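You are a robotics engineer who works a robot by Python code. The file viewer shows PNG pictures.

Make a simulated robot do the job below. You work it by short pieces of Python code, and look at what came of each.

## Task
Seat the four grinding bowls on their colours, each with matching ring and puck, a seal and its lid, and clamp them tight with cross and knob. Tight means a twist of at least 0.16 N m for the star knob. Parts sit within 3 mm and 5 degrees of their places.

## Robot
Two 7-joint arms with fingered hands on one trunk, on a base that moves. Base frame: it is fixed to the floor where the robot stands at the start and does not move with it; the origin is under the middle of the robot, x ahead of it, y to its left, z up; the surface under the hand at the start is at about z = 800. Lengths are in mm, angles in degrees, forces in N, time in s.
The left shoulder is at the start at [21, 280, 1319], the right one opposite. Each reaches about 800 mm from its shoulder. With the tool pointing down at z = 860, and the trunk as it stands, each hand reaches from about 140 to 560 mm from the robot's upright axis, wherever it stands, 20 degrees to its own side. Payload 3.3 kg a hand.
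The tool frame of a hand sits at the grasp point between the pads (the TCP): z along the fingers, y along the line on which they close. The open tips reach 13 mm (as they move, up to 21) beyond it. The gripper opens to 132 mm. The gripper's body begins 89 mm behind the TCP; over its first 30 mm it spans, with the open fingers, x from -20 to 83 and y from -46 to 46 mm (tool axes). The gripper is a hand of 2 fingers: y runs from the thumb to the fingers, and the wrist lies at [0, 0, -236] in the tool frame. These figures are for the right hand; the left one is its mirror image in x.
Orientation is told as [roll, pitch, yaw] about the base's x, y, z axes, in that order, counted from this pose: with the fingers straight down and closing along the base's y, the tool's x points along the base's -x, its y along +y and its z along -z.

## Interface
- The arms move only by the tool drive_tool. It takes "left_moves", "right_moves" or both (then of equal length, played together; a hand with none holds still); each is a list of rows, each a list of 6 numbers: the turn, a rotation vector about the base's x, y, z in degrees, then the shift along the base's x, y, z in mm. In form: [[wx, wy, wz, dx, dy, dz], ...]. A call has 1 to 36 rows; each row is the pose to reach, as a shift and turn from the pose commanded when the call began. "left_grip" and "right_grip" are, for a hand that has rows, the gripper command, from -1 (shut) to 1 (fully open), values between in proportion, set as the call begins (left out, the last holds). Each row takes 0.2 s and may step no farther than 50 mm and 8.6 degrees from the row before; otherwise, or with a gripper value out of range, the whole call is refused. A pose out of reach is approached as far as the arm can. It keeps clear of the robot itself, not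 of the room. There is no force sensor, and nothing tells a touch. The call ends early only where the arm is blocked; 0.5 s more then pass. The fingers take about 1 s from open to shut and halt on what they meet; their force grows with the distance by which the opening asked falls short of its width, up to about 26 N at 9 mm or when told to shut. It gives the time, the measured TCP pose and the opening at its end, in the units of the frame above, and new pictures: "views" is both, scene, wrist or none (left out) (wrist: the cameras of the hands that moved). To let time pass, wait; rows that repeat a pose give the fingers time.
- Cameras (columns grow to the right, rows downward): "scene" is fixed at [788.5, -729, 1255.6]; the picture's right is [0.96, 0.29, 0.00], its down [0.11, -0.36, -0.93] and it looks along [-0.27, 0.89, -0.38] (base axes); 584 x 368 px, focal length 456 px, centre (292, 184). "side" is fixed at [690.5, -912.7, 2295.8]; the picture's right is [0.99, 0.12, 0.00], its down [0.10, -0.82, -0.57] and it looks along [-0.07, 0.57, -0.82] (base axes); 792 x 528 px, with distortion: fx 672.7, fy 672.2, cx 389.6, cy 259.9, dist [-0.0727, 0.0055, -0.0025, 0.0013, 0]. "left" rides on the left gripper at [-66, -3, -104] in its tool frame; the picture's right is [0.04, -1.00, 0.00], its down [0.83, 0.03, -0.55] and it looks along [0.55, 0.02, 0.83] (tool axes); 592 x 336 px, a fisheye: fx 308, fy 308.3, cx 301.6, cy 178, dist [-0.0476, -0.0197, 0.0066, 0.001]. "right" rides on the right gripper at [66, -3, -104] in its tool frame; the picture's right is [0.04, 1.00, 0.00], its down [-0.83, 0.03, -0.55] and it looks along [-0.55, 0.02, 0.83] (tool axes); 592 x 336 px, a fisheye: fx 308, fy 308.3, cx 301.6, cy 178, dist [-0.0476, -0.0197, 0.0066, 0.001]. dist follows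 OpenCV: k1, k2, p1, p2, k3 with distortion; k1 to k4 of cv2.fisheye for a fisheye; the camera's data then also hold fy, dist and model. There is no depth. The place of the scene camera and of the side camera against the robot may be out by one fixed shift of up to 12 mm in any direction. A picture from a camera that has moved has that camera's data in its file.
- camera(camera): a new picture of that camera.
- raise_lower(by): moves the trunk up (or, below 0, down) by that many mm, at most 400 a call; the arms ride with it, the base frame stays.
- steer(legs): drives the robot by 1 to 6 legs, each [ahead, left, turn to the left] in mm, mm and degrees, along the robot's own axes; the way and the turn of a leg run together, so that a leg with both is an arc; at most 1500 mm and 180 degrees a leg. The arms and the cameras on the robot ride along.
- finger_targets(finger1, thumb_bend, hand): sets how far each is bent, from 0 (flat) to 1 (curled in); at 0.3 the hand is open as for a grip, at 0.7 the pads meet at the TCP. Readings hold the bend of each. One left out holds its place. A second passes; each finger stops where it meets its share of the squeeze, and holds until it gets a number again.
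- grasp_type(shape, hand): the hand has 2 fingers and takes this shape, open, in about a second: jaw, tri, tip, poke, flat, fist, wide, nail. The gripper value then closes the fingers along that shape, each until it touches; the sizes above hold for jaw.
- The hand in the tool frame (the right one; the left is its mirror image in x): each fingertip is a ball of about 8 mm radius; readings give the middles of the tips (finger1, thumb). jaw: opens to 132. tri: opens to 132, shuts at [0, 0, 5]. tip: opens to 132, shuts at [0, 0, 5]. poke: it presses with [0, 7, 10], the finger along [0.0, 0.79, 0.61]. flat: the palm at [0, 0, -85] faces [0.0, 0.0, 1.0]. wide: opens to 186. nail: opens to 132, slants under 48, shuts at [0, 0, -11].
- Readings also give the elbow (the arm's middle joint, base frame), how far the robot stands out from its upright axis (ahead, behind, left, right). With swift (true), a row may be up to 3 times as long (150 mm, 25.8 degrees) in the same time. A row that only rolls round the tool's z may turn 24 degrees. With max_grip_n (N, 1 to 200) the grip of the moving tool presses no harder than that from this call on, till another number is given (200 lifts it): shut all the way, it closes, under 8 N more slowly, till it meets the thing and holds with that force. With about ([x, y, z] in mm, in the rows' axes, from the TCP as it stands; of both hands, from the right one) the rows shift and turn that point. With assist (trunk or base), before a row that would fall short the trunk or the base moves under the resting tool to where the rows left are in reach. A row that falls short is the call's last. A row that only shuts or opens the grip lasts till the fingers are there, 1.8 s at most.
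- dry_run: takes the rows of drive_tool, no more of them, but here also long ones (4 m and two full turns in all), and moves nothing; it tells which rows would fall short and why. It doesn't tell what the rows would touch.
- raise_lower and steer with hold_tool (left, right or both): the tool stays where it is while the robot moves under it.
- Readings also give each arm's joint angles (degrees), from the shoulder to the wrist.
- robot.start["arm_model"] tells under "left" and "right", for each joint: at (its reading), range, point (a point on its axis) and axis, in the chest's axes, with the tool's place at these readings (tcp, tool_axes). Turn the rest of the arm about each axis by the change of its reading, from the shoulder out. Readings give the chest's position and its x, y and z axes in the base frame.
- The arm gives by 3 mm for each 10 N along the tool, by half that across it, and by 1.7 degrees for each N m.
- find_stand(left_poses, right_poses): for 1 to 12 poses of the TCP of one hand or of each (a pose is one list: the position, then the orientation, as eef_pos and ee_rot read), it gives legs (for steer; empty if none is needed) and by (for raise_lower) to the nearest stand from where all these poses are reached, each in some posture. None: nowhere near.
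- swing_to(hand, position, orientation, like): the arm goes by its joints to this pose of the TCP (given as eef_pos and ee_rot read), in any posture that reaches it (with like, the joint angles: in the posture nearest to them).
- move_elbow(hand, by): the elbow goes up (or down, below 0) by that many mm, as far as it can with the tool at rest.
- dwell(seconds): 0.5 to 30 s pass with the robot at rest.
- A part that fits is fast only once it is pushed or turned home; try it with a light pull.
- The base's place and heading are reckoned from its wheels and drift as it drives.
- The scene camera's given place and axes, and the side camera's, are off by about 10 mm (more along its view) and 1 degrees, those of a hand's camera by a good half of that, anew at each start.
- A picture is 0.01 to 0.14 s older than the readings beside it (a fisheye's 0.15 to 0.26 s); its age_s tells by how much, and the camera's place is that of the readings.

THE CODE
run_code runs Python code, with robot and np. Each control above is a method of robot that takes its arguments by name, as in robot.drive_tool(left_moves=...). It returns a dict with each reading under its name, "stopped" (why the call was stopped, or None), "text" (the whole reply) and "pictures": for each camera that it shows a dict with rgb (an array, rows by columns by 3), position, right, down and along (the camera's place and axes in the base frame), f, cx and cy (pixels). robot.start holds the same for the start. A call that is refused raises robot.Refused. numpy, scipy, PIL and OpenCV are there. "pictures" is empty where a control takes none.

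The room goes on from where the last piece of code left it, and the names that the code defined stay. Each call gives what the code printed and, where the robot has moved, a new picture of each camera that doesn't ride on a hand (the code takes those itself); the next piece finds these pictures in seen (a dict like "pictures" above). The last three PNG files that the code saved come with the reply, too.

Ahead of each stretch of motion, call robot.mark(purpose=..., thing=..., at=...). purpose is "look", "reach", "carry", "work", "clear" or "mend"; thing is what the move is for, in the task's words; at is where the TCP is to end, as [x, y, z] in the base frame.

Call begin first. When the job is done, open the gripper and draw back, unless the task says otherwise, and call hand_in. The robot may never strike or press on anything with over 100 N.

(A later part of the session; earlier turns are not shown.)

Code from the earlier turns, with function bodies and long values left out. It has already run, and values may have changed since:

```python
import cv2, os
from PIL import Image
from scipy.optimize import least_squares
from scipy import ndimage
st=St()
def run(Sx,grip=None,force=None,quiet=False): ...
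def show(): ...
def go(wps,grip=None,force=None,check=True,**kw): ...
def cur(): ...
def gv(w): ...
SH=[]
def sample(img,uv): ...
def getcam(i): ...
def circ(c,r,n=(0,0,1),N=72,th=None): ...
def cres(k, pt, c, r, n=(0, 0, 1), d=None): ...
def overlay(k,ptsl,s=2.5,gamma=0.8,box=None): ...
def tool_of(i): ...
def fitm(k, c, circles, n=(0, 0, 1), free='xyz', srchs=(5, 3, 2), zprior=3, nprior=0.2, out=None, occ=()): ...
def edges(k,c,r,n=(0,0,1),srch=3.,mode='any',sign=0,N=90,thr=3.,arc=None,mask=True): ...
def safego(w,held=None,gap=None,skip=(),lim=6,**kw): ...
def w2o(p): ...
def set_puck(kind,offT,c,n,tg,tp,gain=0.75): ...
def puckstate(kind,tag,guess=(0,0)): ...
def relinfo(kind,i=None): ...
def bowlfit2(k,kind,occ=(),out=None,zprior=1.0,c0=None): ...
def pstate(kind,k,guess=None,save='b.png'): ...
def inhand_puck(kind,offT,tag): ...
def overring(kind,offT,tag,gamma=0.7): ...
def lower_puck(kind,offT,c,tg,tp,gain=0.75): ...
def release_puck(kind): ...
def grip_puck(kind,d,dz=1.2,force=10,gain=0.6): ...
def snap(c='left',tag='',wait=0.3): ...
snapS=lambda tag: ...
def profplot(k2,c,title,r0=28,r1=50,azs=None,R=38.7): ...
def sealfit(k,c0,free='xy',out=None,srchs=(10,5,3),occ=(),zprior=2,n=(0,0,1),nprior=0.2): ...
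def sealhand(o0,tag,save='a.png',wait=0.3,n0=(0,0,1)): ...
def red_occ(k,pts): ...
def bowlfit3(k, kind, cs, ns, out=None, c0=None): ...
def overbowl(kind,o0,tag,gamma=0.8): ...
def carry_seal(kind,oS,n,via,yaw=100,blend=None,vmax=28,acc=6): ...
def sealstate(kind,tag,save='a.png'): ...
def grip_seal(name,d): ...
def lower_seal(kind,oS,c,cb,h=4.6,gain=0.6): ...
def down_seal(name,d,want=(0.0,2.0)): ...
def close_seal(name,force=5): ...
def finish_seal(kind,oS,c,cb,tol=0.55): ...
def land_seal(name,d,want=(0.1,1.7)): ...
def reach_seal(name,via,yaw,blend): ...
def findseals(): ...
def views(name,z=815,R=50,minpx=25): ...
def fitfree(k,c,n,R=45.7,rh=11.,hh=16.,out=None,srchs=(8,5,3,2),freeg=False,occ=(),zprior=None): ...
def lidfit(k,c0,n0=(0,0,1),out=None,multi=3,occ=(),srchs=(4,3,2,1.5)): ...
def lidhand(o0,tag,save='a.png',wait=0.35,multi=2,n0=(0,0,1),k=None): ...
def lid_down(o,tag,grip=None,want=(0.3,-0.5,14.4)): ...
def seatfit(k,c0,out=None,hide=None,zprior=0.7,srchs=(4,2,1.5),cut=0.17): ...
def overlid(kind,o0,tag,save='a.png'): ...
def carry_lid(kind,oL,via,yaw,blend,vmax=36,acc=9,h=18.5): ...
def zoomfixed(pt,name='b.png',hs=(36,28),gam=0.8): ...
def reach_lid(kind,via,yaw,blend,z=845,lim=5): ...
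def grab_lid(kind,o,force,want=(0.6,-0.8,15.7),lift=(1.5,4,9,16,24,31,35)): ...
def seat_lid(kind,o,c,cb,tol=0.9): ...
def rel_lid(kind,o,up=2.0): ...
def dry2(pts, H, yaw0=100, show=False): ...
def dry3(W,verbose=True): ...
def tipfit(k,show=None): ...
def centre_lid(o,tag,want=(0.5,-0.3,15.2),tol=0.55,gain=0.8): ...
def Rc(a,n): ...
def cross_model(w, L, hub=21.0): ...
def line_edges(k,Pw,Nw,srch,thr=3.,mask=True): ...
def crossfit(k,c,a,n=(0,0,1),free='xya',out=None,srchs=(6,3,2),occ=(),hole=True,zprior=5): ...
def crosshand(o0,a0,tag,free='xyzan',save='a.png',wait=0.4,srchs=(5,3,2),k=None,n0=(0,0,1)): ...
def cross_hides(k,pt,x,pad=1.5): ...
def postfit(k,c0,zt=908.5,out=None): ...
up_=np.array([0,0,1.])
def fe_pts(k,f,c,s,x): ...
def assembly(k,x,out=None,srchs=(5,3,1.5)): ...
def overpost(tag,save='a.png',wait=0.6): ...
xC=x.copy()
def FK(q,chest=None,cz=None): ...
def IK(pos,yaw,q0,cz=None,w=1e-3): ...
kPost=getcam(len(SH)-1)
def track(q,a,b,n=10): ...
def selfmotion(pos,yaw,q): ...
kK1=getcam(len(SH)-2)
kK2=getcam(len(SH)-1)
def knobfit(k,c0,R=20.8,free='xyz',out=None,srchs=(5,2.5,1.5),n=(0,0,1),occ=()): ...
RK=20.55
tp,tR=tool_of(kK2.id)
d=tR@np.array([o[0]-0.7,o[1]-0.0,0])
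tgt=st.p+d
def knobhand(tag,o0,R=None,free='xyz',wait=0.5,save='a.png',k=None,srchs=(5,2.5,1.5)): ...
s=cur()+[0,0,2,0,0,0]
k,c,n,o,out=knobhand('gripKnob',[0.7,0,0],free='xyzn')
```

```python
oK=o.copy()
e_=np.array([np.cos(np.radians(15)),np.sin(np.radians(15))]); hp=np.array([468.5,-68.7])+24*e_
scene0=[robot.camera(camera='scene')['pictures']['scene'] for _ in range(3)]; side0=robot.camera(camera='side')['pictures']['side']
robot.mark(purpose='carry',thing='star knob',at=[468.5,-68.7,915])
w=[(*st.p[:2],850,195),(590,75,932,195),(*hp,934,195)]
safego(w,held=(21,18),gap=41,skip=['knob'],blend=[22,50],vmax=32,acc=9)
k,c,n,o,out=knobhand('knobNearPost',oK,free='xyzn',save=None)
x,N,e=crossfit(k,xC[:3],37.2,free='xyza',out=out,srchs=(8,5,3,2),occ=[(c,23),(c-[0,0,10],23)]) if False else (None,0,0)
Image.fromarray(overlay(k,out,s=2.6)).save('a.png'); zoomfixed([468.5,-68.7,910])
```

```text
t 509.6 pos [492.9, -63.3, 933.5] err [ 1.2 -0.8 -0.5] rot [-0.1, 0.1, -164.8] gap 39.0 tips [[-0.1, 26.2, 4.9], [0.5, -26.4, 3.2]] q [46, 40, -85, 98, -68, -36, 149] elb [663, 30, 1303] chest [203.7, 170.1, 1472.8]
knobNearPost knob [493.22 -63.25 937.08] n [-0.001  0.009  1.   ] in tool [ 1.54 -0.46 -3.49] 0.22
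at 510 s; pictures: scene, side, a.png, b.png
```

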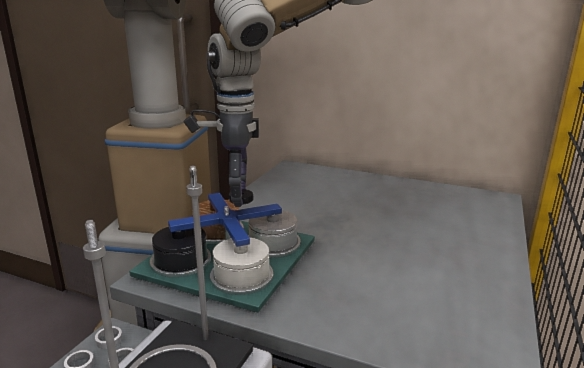

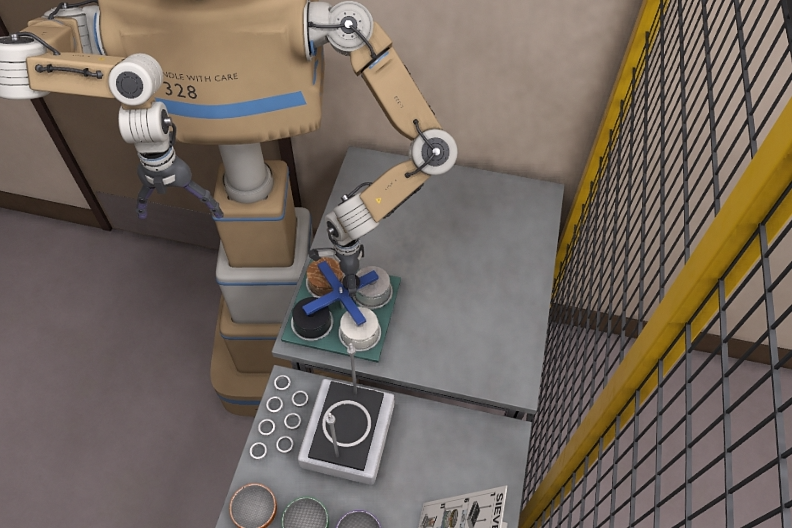

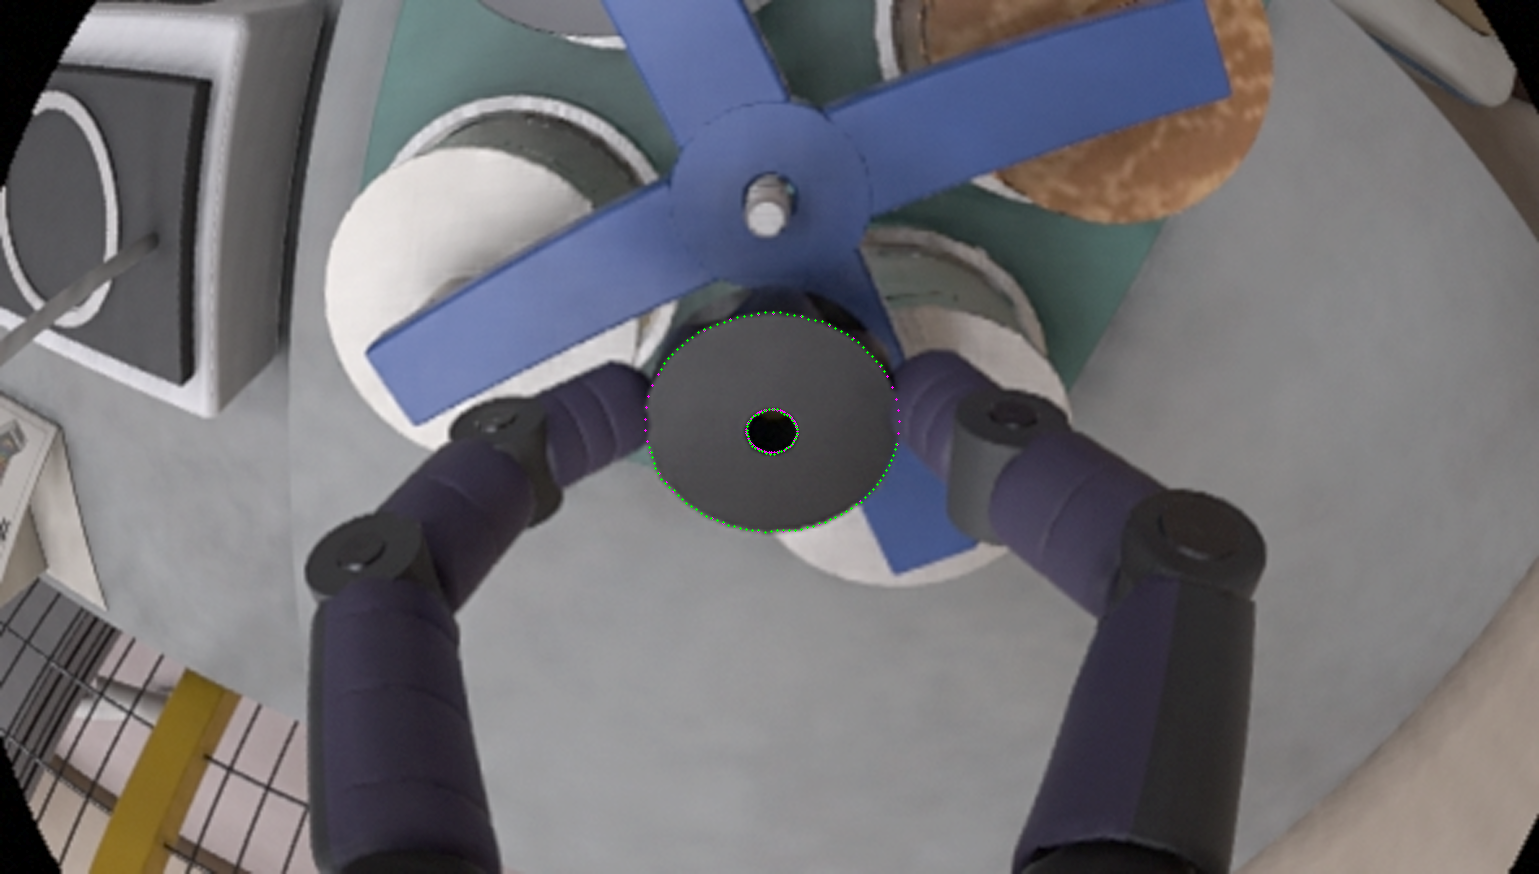

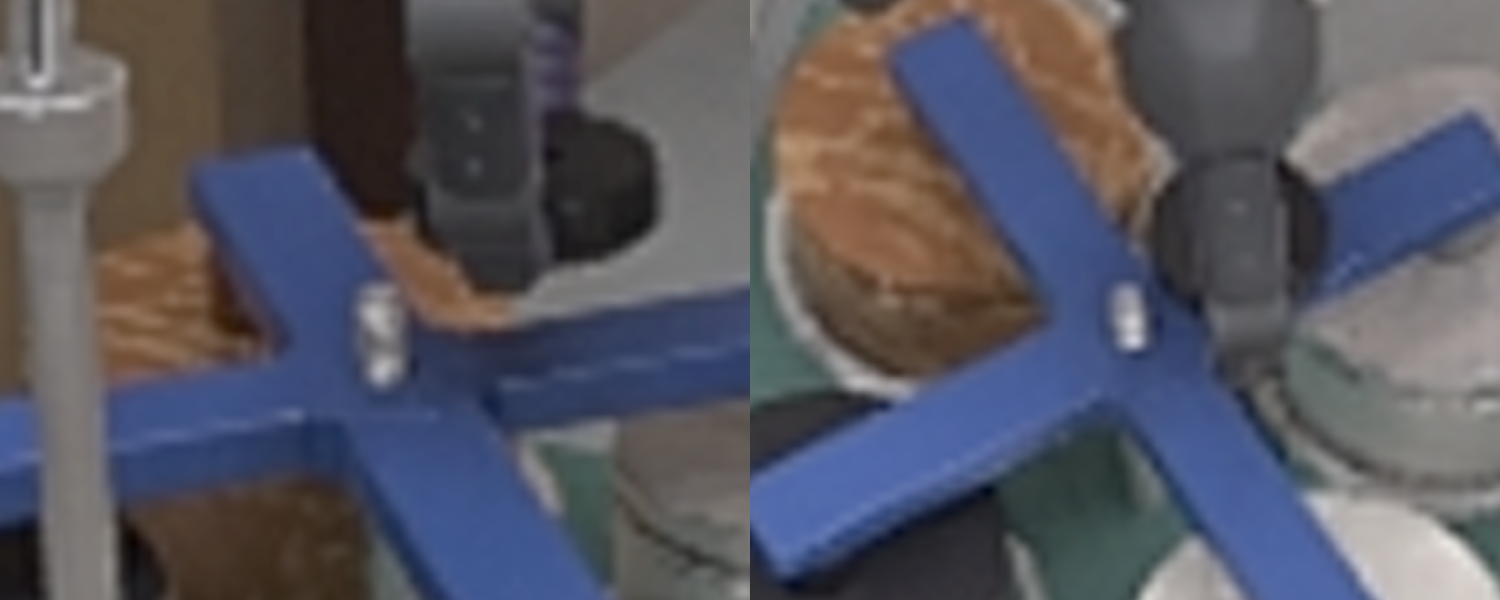

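```python
kN=k; cN=c.copy(); ids=[kPost.id]+[i for i,s in enumerate(SH) if s['tag']=='aboveCross']+[kN.id]
rays=[]; ims=[]
for i in ids:
    kk=getcam(i); out=[]; occ=[(cN[:2],23,cN[2]-18,cN[2])] if i==kN.id else []
    x,N,e=crossfit(kk,xC[:3],37.2,free='xyza',out=out,srchs=(8,5,3,2),occ=occ,zprior=15,hole=False)
    xn,N,e2=crossfit(kk,x[:3],x[3],free='xyzan',srchs=(3,2),occ=occ,zprior=15,hole=False)
    P=postfit(kk,x[:2],x[2]+14.2,out=out); print(SH[i]['tag'],x[:4].round(2),N,e,xn[:6].round(3),e2,'post-cross',(P-x[:3]).round(2))
    rays.append((kk.t-x[:3],(P-[0,0,0.9]-kk.t)/np.linalg.norm(P-[0,0,0.9]-kk.t))); u=kk.proj(P[None])[0]
    out+=[(kk.proj(circ(x[:3],5.15,N=30)),(255,0,0))]
    ims.append(overlay(kk,out,s=10,gamma=0.8,box=(int(u[0])-25,int(u[1])-45,int(u[0])+25,int(u[1])+25)))
    if i==kN.id: xN=x.copy(); PN=P.copy()
A=sum(np.eye(3)-np.outer(d,d) for t,d in rays); b=sum((np.eye(3)-np.outer(d,d))@t for t,d in rays); Pr=np.linalg.solve(A,b); print(Pr,[np.linalg.norm(np.cross(Pr-t,d)).round(2) for t,d in rays])
Image.fromarray(np.hstack(ims)).save('a.png')
k,c,n,o,out=knobhand('knobNearPost2',[1.5,-0.5,-3.5],free='xyzn',save='c.png',wait=0)
```

```text
zoom [476.45 -72.4  916.45  38.92] 147 1.56 [474.8   -65.717 906.147  39.891   0.077  -0.043] 0.55 post-cross [-0.84  0.26 14.2 ]
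aboveCross [469.51 -69.43 893.16  37.18] 180 0.12 [469.529 -69.308 893.509  37.223  -0.004  -0.   ] 0.11 post-cross [-0.18  0.28 14.2 ]
knobNearPost [467.43 -69.97 893.45  37.19] 135 0.15 [467.549 -70.195 893.729  37.266   0.008  -0.001] 0.08 post-cross [-0.26 -1.17 14.2 ]
[-0.42267463 -0.30658177 13.49993949] [np.float64(0.51), np.float64(0.66), np.float64(0.87)]
knobNearPost2 knob [493.26 -63.24 937.  ] n [-0.002  0.008  1.   ] in tool [ 1.58 -0.45 -3.42] 0.22
at 510 s; pictures: a.png, c.png
```

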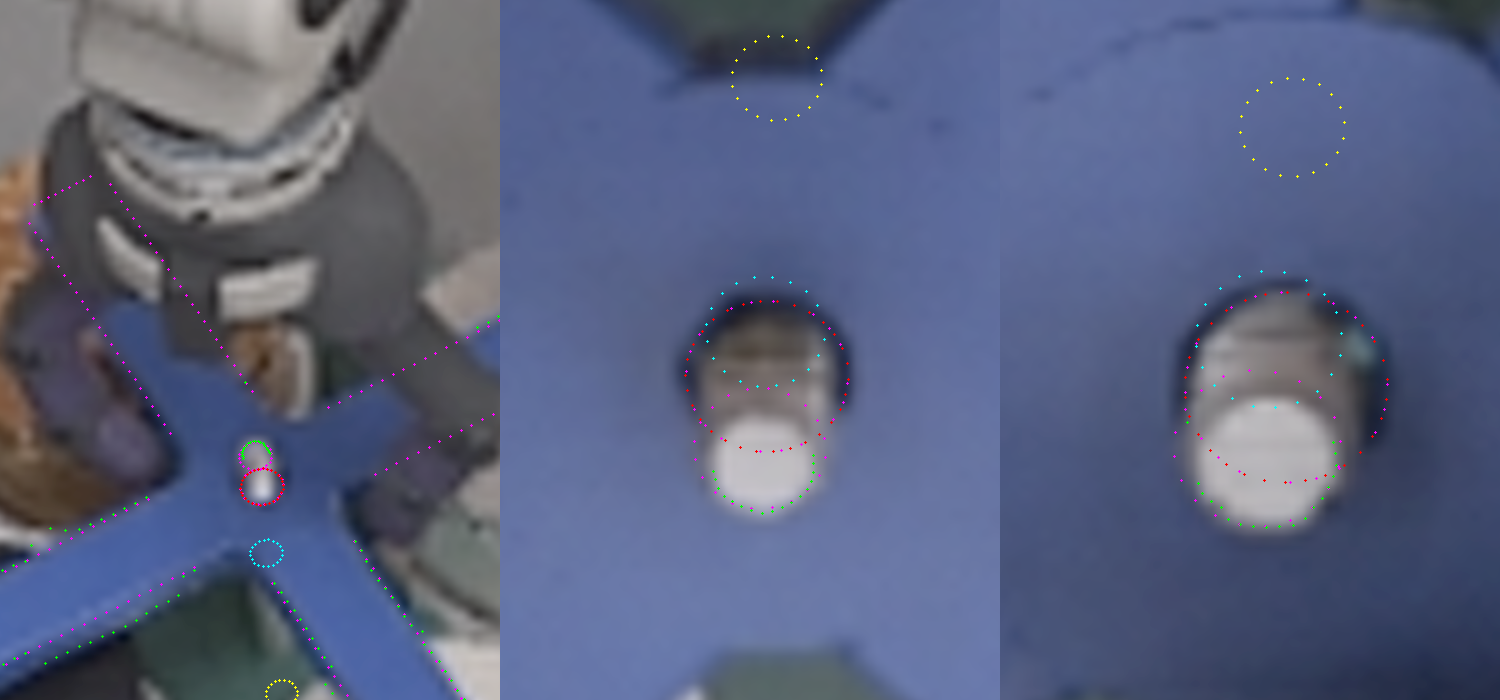

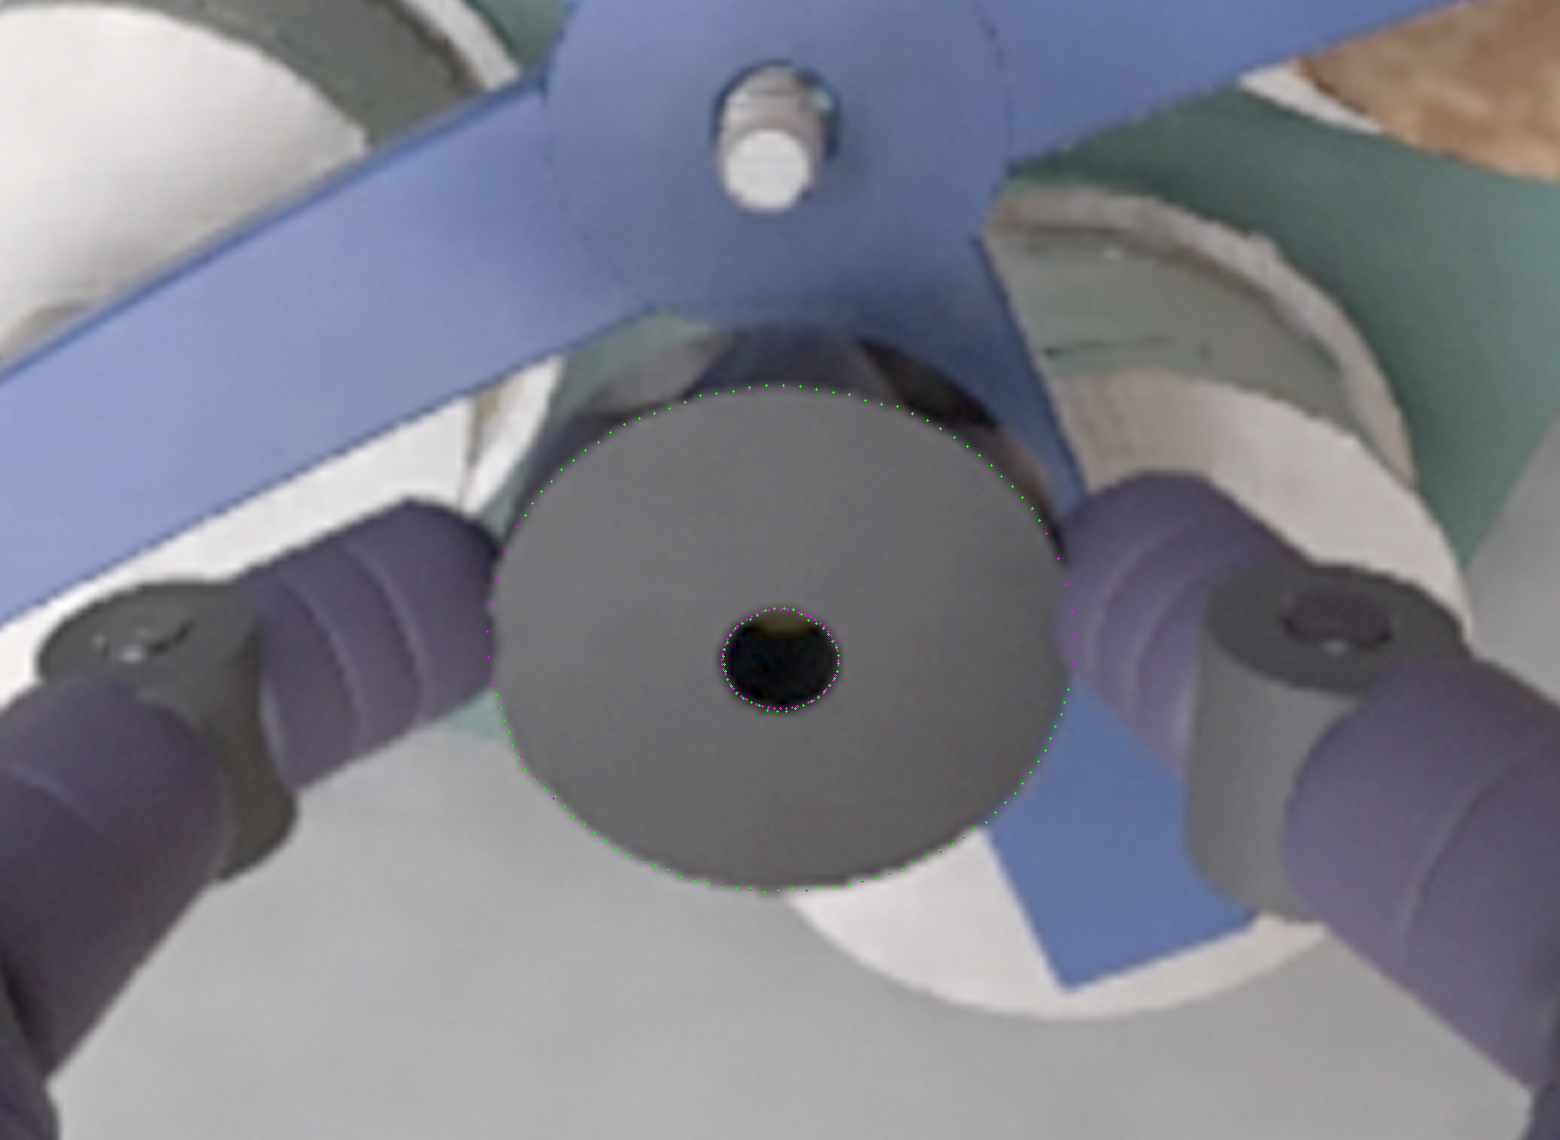

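```python
ids=[i for i,s in enumerate(SH) if s['tag'] in('released','aboveCross','knobNearPost','knobNearPost2')]
rays=[]; ims=[]
def posttop(kk,P0,out=None):
    P=np.array(P0,float); 
    for s in (3,1.5,1):
        p=edges(kk,P,3.1,srch=s,N=40,sign=-1,thr=1.5); d=kk.ray(p)
        o=least_squares(lambda x: cres(kk,p,np.r_[x[:2],P[2]],x[2],up_,d=d)/0.2,np.r_[P[:2],3.1],loss='cauchy').x; P[:2]=o[:2]
    if out is not None: out+=[(p,(0,255,0)),(kk.proj(circ(P,o[2],N=20)),(255,0,255))]
    return P,o[2]
for i in ids:
    kk=getcam(i); out=[]; occ=[(cN[:2],23,cN[2]-18,cN[2])] if 'knob' in SH[i]['tag'] else []
    x,N,e=crossfit(kk,xC[:3],37.2,free='xyza',out=out,srchs=(8,5,3,2),occ=occ,zprior=15,hole=False)
    P,rr=posttop(kk,x[:3]+[0,-0.5,14.2],out); print(SH[i]['tag'],x[:4].round(2),N,e,'post-cross',(P-x[:3]).round(2),rr.round(2))
    rays.append((kk.t-x[:3],(P-kk.t)/np.linalg.norm(P-kk.t))); u=kk.proj(P[None])[0]
    ims.append(overlay(kk,out,s=8,gamma=0.8,box=(int(u[0])-25,int(u[1])-45,int(u[0])+25,int(u[1])+25)))
A=sum(np.eye(3)-np.outer(d,d) for t,d in rays); b=sum((np.eye(3)-np.outer(d,d))@t for t,d in rays); Pr=np.linalg.solve(A,b); print(Pr,[np.linalg.norm(np.cross(Pr-t,d)).round(2) for t,d in rays])
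Image.fromarray(np.hstack(ims)).save('a.png')
for R in (20.2,20.55,20.9,21.25):
    cc,nn,e=knobfit(k,c,R,free='xyzn'); print(R,cc.round(2),(cc-x[:3]-Pr).round(2))
```

```text
released [468.08 -67.97 894.2   37.16] 138 0.1 post-cross [-0.21 -0.8  14.2 ] 3.03
aboveCross [469.51 -69.43 893.16  37.18] 181 0.12 post-cross [-0.16 -0.45 14.2 ] 2.97
knobNearPost [467.43 -69.97 893.45  37.19] 135 0.15 post-cross [ 0.09 -0.59 14.2 ] 3.2
knobNearPost2 [467.46 -70.01 893.44  37.19] 135 0.15 post-cross [ 0.07 -0.55 14.2 ] 3.2
[-0.08490097 -0.51248197 14.55045187] [np.float64(0.08), np.float64(0.19), np.float64(0.11), np.float64(0.07)]
20.2 [492.13 -63.46 938.88] [24.75  7.06 30.89]
20.55 [493.25 -63.25 937.01] [25.88  7.27 29.02]
20.9 [494.38 -63.03 935.14] [27.01  7.49 27.15]
21.25 [495.51 -62.82 933.28] [28.13  7.7  25.29]
at 510 s; pictures: a.png
```

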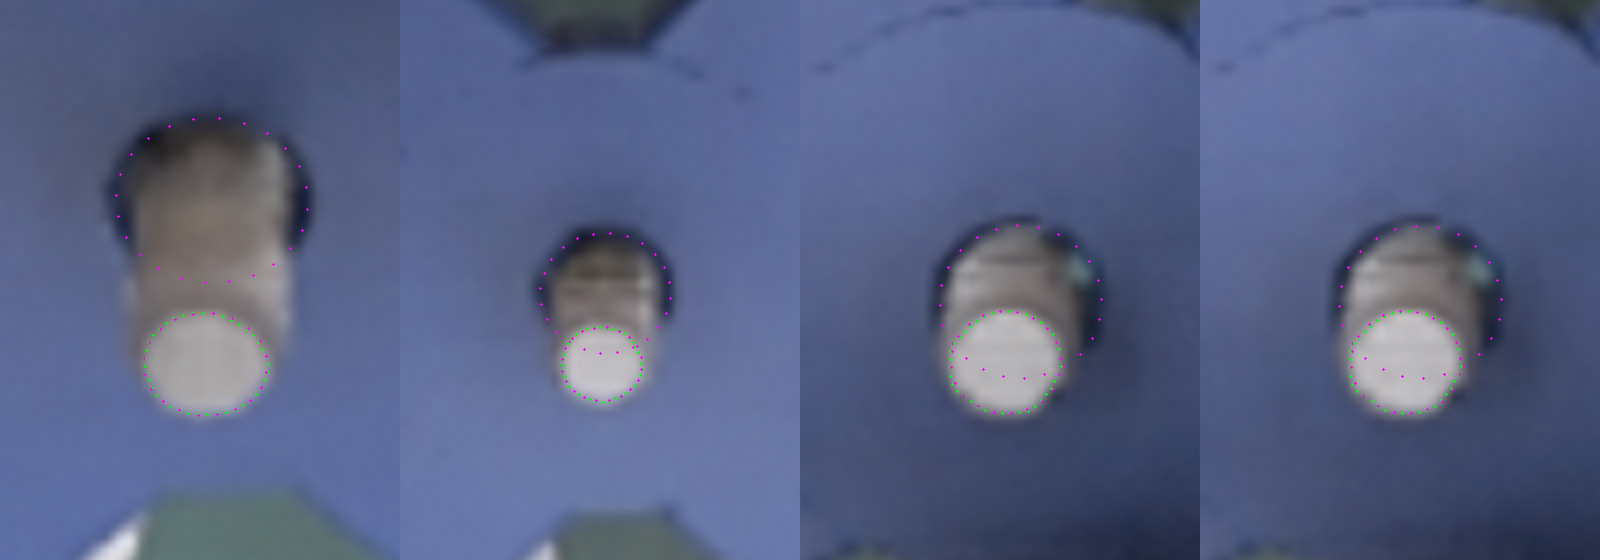

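```python
xN=x.copy(); PN=x[:3]+Pr; ims=[]; FX={}
for cam in ('scene','side'):
    ks_=[snap(cam,tag='fix',wait=0) for _ in range(6)]; kk=ks_[0]; avg=np.mean([q.rgb.astype(np.float32) for q in ks_],0); print(cam,np.std(ks_[0].rgb.astype(float)-ks_[1].rgb))
    f=lambda u: w2o(kk.t+(PN[2]-kk.t[2])/kk.ray(np.array([u]))[0][2]*kk.ray(np.array([u]))[0])[:2]-PN[:2]
    u=least_squares(f,kk.proj(PN[None])[0]).x; d=kk.ray(np.array([u]))[0]; Pw=kk.t+(PN[2]-kk.t[2])/d[2]*d; sh=Pw-PN; print(sh)
    # resample on a vertical plane through the post, facing the camera
    h=(PN+sh-kk.t)*[1,1,0]; h/=np.linalg.norm(h); lat=np.array([h[1],-h[0],0])
    FX[cam]=(kk,avg,sh,lat)
    def prof(base,ss,zs):
        return np.mean([sample(avg,kk.proj(base+sh+ss[:,None]*lat+[0,0,z])[None])[0] for z in zs],0)
    ss=np.arange(-10,10,0.1); pr=prof(PN,ss,[-3,-5,-7]); w=pr[:,0]-pr[:,2]*0.0
    g=ndimage.gaussian_filter1d(pr[:,0]-pr[:,2],6,order=1); l=ss[g[:100].argmax()]; r_=ss[100+g[100:].argmin()]
    g2=ndimage.gaussian_filter1d(pr[:,0],6,order=1); l2=ss[g2[:100].argmax()]; r2=ss[100+g2[100:].argmin()]
    print(' post edges colour',l,r_,'bright',l2,r2); p0=(l+r_)/2
    cc=knobfit(k,c,20.55,free='xyzn')[0]; ss=np.arange(-30,30,0.1); pr=prof(cc,ss,[-3,-5,-7]).mean(1); g=ndimage.gaussian_filter1d(pr,6,order=1)
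    print(' knob edges',ss[50+g[50:140].argmin()].round(2),g[50:140].min().round(2),ss[460+g[460:550].argmax()].round(2),g[460:550].max().round(2),'lat',lat.round(2),'post mid',round(p0,2))
    S=20; ug=np.arange(-25,55,0.1); zg=np.arange(45,-25,-0.1); P=PN+sh+ug[None,:,None]*lat+zg[:,None,None]*np.array([0,0,1.]); uv=kk.proj(P.reshape(-1,3)).reshape(len(zg),len(ug),2).astype(np.float32)
    ims.append((255*np.clip(cv2.remap(avg,uv[...,0],uv[...,1],cv2.INTER_CUBIC)/200,0,1)**0.55).astype(np.uint8))
Image.fromarray(np.hstack(ims)).save('a.png')
```

```text
scene 1.0819463658653208
[ 2.31867539 10.34310899  0.        ]
 post edges colour -0.6000000000000334 6.99999999999994 bright -0.6000000000000334 6.899999999999942
 knob edges -25.0 -0.05 24.3 2.86 lat [0.9  0.43 0.  ] post mid 3.2
side 1.0914716729522604
[ 2.31867539 10.34310899  0.        ]
 post edges colour -0.4000000000000341 7.0999999999999375 bright -0.20000000000003482 6.29999999999994
 knob edges -18.5 -1.35 24.5 1.0 lat [0.97 0.26 0.  ] post mid 3.35
at 510 s; pictures: a.png
```

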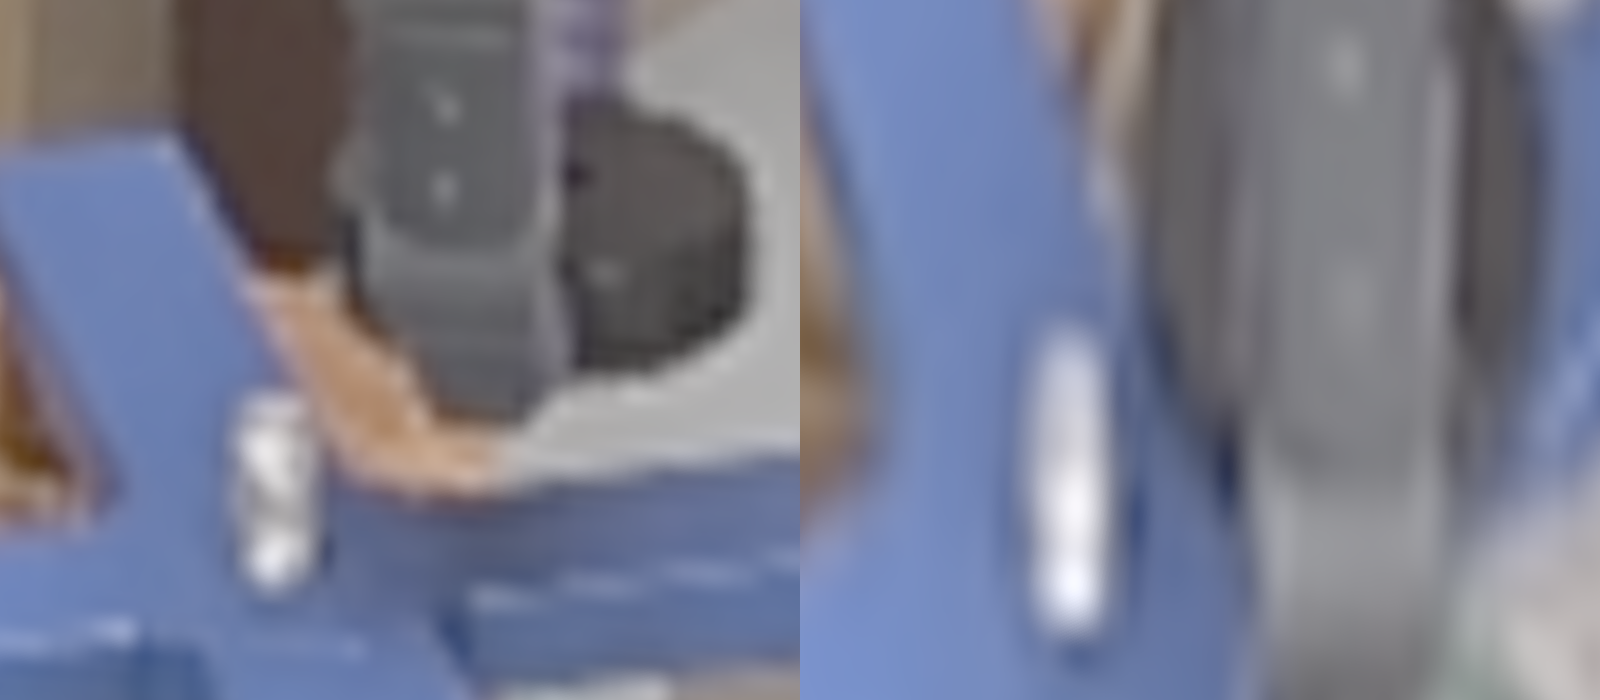

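```python
oK=o.copy(); HK=17.0
d=PN-c; tgt=st.p+[d[0],d[1],-8]; print(tgt)
go([(*tgt,195)],vmax=12,acc=5,vend=2)
def knobpost(tag,wait=0.6,save='a.png',k=None):
    global oK
    k,c,n,o,out=knobhand(tag,oK,free='xyzn',wait=wait,save=None,k=k); oK=o.copy()
    occ=[(c[:2],23.5,c[2]-12,c[2]+1)]
    x,N,e=crossfit(k,[468,-69,893.6],37.2,free='xyza',out=out,srchs=(8,5,3,2),occ=occ,zprior=15,hole=False)
    xn,N,e2=crossfit(k,x[:3],x[3],free='xyzan',srchs=(3,2),occ=occ,zprior=15,hole=False)
    P=x[:3]+Pr; rel=c-P
    print('  cross',x[:4].round(2),N,e,'| free n',xn[:3].round(2),xn[4:6].round(3),'| knob top - post top',rel.round(2),'bottom over cross',round(c[2]-HK-x[2],2))
    out+=[(k.proj(circ(P,3.9,N=16)),(255,0,0))]
    if save: Image.fromarray(overlay(k,out,s=2.6)).save(save)
    return k,c,n,x,rel
k,c,n,x,rel=knobpost('knobOverPost'); zoomfixed([468.5,-68.7,910])
```

```text
[465.80027911 -69.76349625 926.        ]
t 511.0 pos [468.5, -71.1, 926.2] err [ 2.7 -1.3  0.2] rot [-0.1, 0.1, -164.8] gap 39.0 tips [[-0.1, 26.2, 4.9], [0.5, -26.4, 3.2]] q [46, 34, -85, 95, -69, -37, 151] elb [641, 14, 1296] chest [203.7, 170.2, 1472.8]
knobOverPost knob [468.11 -70.54 931.53] n [0.003 0.011 1.   ] in tool [ 1.45 -0.48 -3.7 ] 0.23
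  cross [467.95 -69.99 894.58  37.19] 132 0.3 | free n [467.9  -70.1  894.72] [ 0.006 -0.003] | knob top - post top [ 0.24 -0.04 22.4 ] bottom over cross 19.95
at 511 s; pictures: scene, side, a.png, b.png
```

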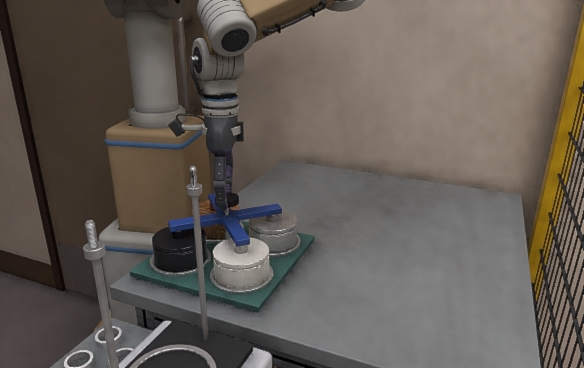

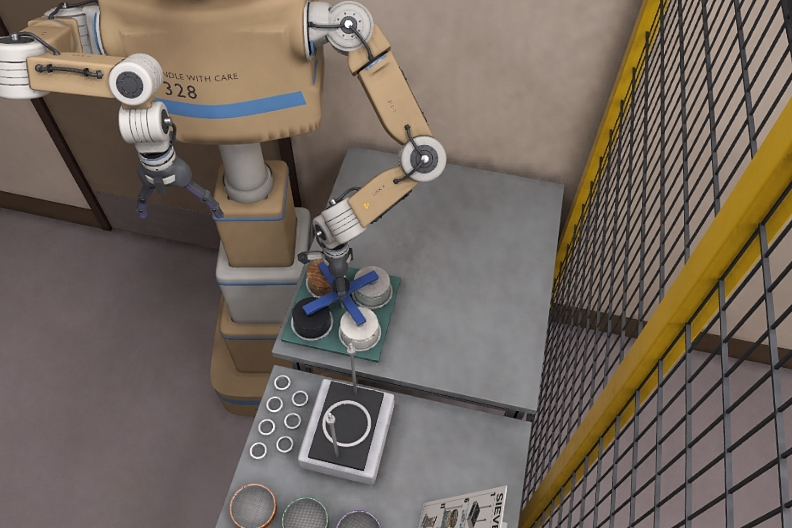

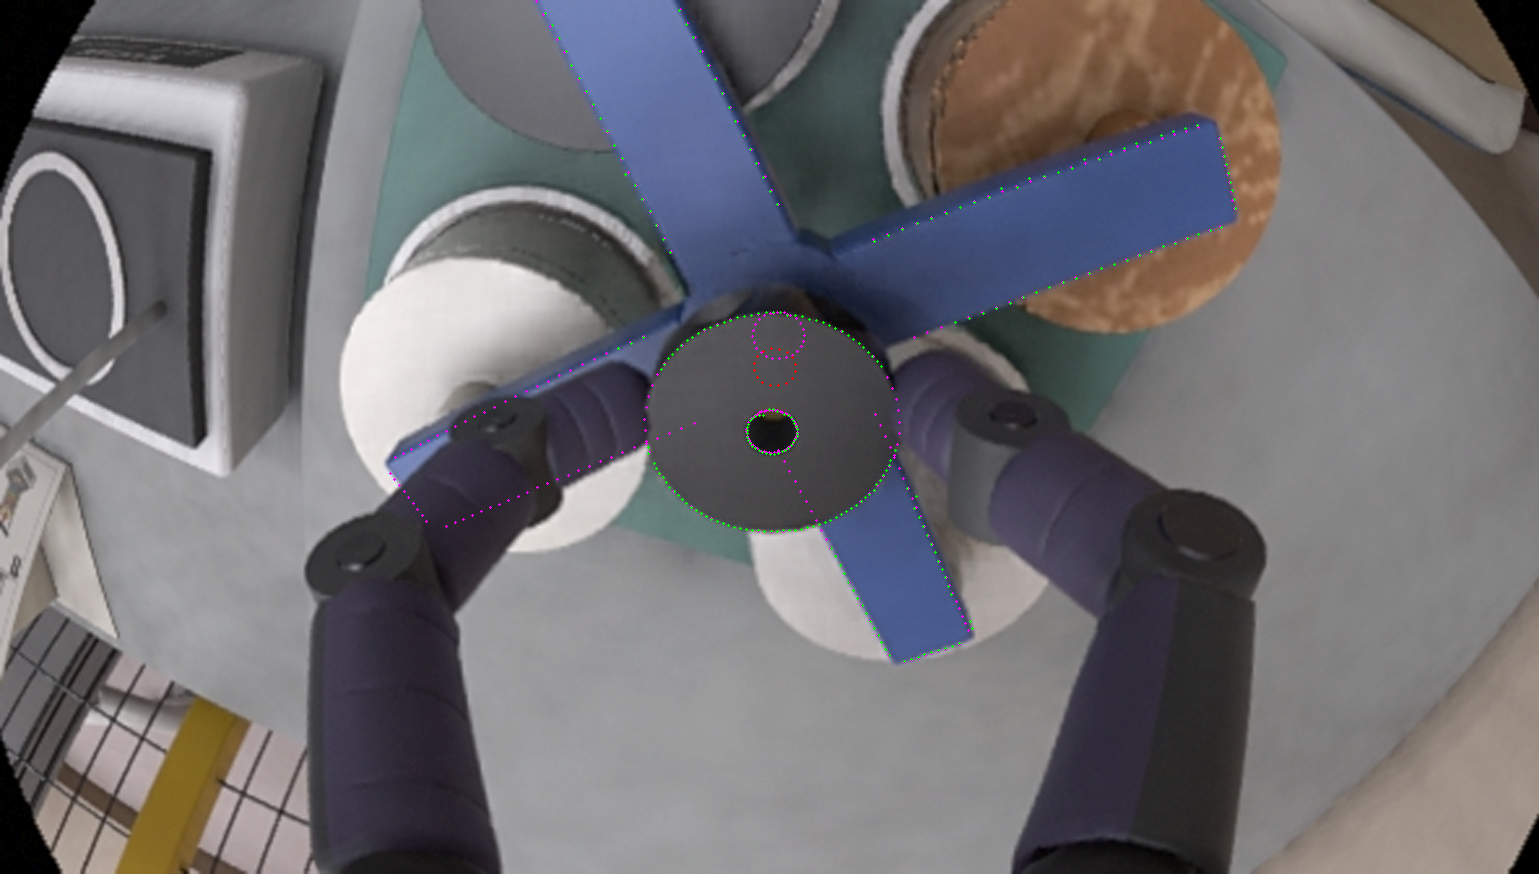

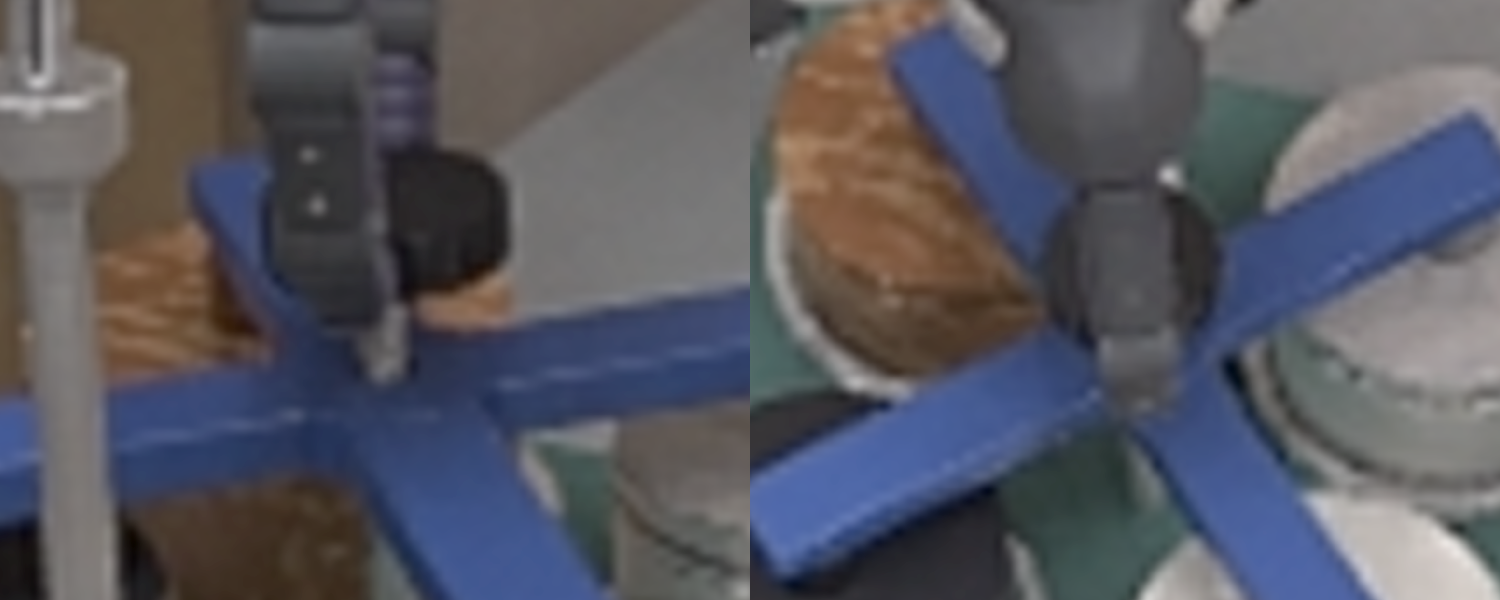

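```python
def fixedcheck(ztop_rel,save='a.png'):
    ims=[]
    for cam in ('scene','side'):
        kk,_,sh,lat=FX[cam]; avg=np.mean([snap(cam,tag='fix',wait=0).rgb.astype(np.float32) for _ in range(4)],0); base=PN+sh+3.25*lat
        ss=np.arange(-30,30,0.1); pr=np.mean([sample(avg,kk.proj(base+ss[:,None]*lat+[0,0,ztop_rel+z])[None])[0] for z in (-3,-5,-7)],0)
        g=ndimage.gaussian_filter1d(pr[:,2],5,order=1); print(cam,'blue edges',ss[50+g[50:140].argmin()].round(2),g[50:140].min().round(2),ss[460+g[460:550].argmax()].round(2),g[460:550].max().round(2))
        ug=np.arange(-40,40,0.1); zg=np.arange(45,-25,-0.1); P=base+ug[None,:,None]*lat+zg[:,None,None]*np.array([0,0,1.]); uv=kk.proj(P.reshape(-1,3)).reshape(len(zg),len(ug),2).astype(np.float32)
        im=(255*np.clip(cv2.remap(avg,uv[...,0],uv[...,1],cv2.INTER_CUBIC)/200,0,1)**0.55).astype(np.uint8)
        for u in (-20.6,0,20.6): im[::6,int(400+u*10)]=(255,0,0)
        for z in (0,-14.55): im[int(450-z*10),::6]=(0,255,0)
        ims.append(im)
    Image.fromarray(np.hstack(ims)).save(save)
fixedcheck(22.4)
```

```text
scene blue edges -19.2 -2.58 22.7 3.6
side blue edges -19.1 -0.42 22.8 1.66
at 511 s; pictures: a.png
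```

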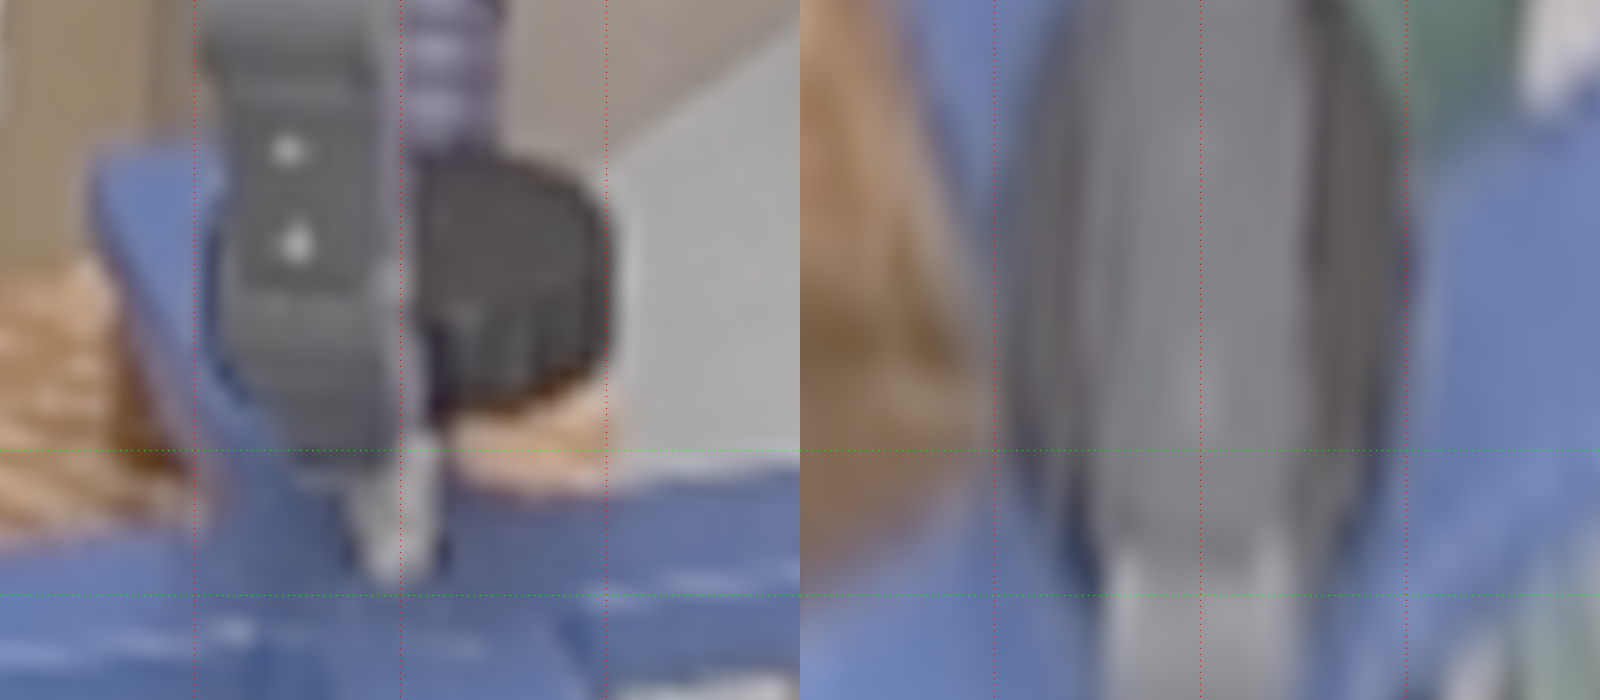

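```python
tgt=st.p+[-0.85,-0.3,-3.5]
go([(*tgt,195)],vmax=3,acc=2,vend=1.5)
k,c,n,x,rel=knobpost('knobOverPost2',save=None); fixedcheck(rel[2])
```

```text
t 511.8 pos [465.7, -69.9, 922.9] err [0.7 0.2 0.4] rot [-0.1, 0.1, -164.8] gap 39.0 tips [[-0.1, 26.2, 4.9], [0.5, -26.4, 3.2]] q [45, 34, -86, 94, -68, -38, 150] elb [636, 19, 1294] chest [203.7, 170.1, 1472.8]
knobOverPost2 knob [465.38 -69.51 926.83] n [0.003 0.008 1.   ] in tool [ 1.43 -0.48 -3.76] 0.21
  cross [467.55 -68.25 893.34  37.21] 136 0.32 | free n [467.52 -68.3  893.46] [ 0.003 -0.001] | knob top - post top [-2.08 -0.74 18.93] bottom over cross 16.48
scene blue edges -21.1 -1.51 20.7 3.52
side blue edges -22.8 -0.51 20.7 1.87
at 512 s; pictures: scene, side, a.png
```

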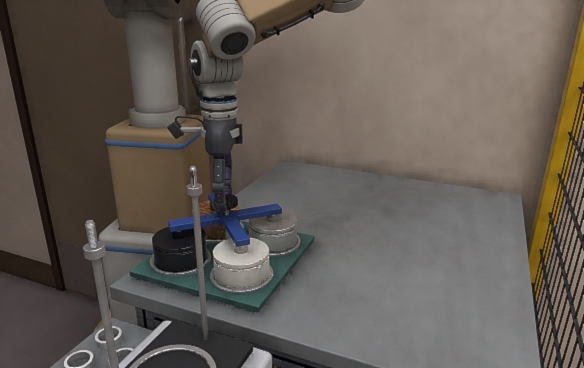

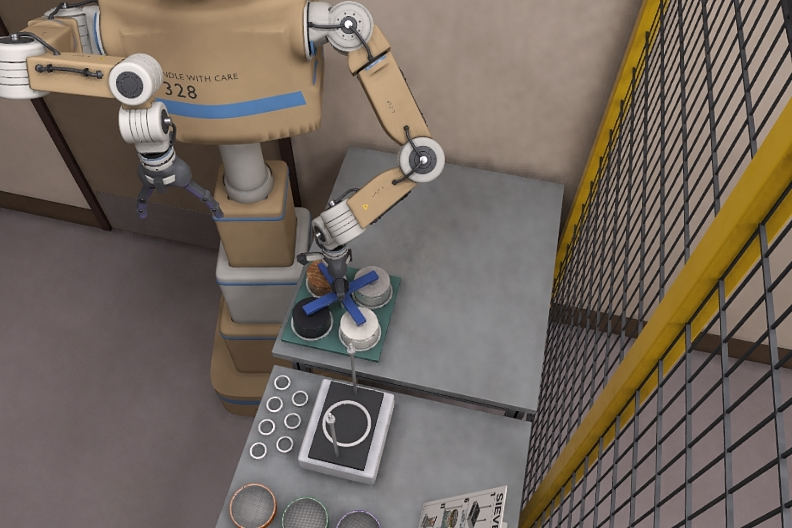

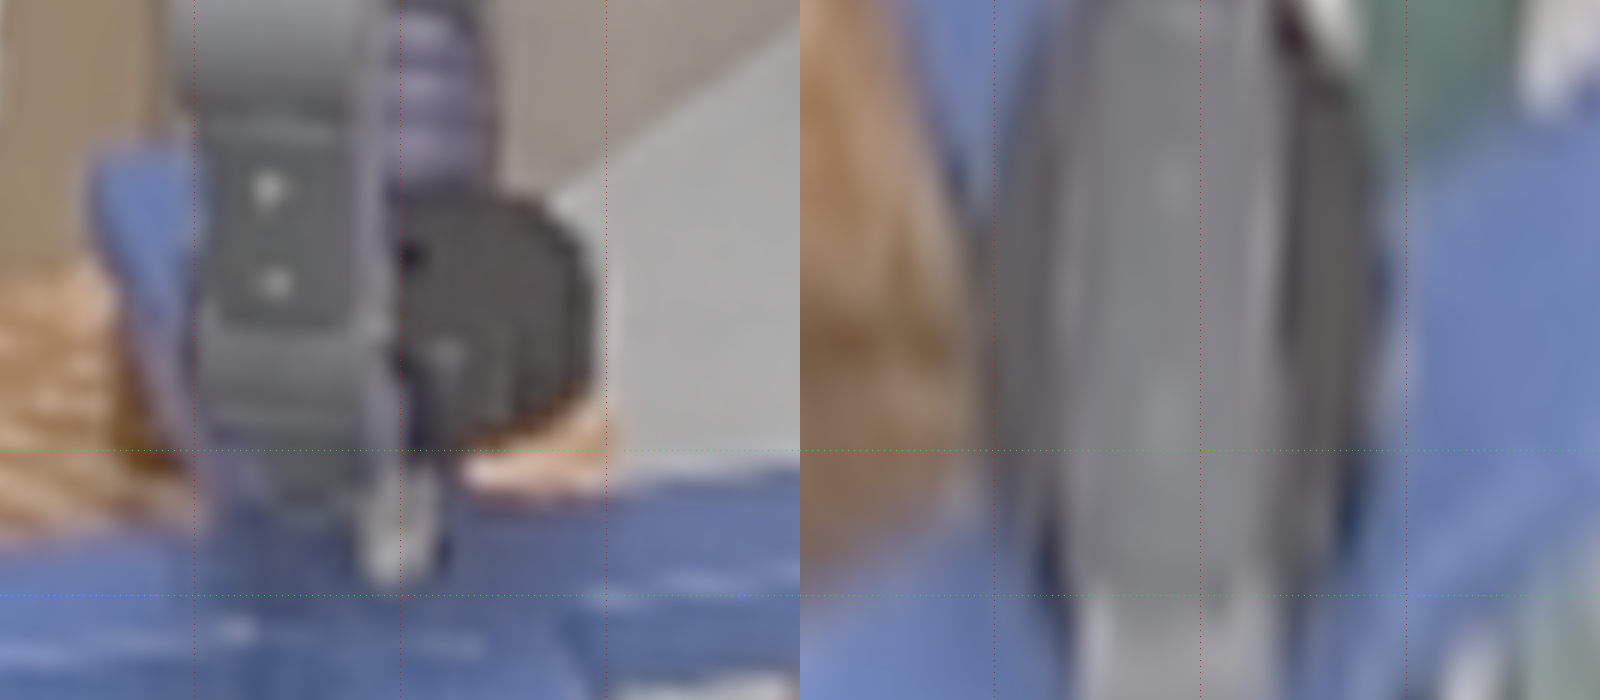

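```python
tgt=st.p+[1.1,0.4,-2.0]
go([(*tgt,195)],vmax=2,acc=2,vend=1.2)
k,c,n,x,rel=knobpost('knobOverPost3',save=None); fixedcheck(rel[2])
```

```text
t 512.5 pos [466.3, -69.4, 922.0] err [0.2 0.3 1.5] rot [-0.1, 0.0, -164.8] gap 39.0 tips [[-0.1, 26.2, 4.9], [0.5, -26.4, 3.2]] q [45, 34, -85, 94, -68, -38, 150] elb [640, 16, 1294] chest [203.6, 170.1, 1472.8]
knobOverPost3 knob [467.56 -68.59 926.  ] n [0.015 0.009 1.   ] in tool [ 1.4  -0.52 -3.88] 0.21
  cross [468.82 -67.73 893.61  37.23] 136 0.32 | free n [468.73 -67.81 893.9 ] [0.004 0.   ] | knob top - post top [-1.18 -0.35 17.84] bottom over cross 15.39
scene blue edges -19.7 -1.77 22.1 2.66
side blue edges -21.4 -0.35 22.4 1.62
at 513 s; pictures: scene, side, a.png
```

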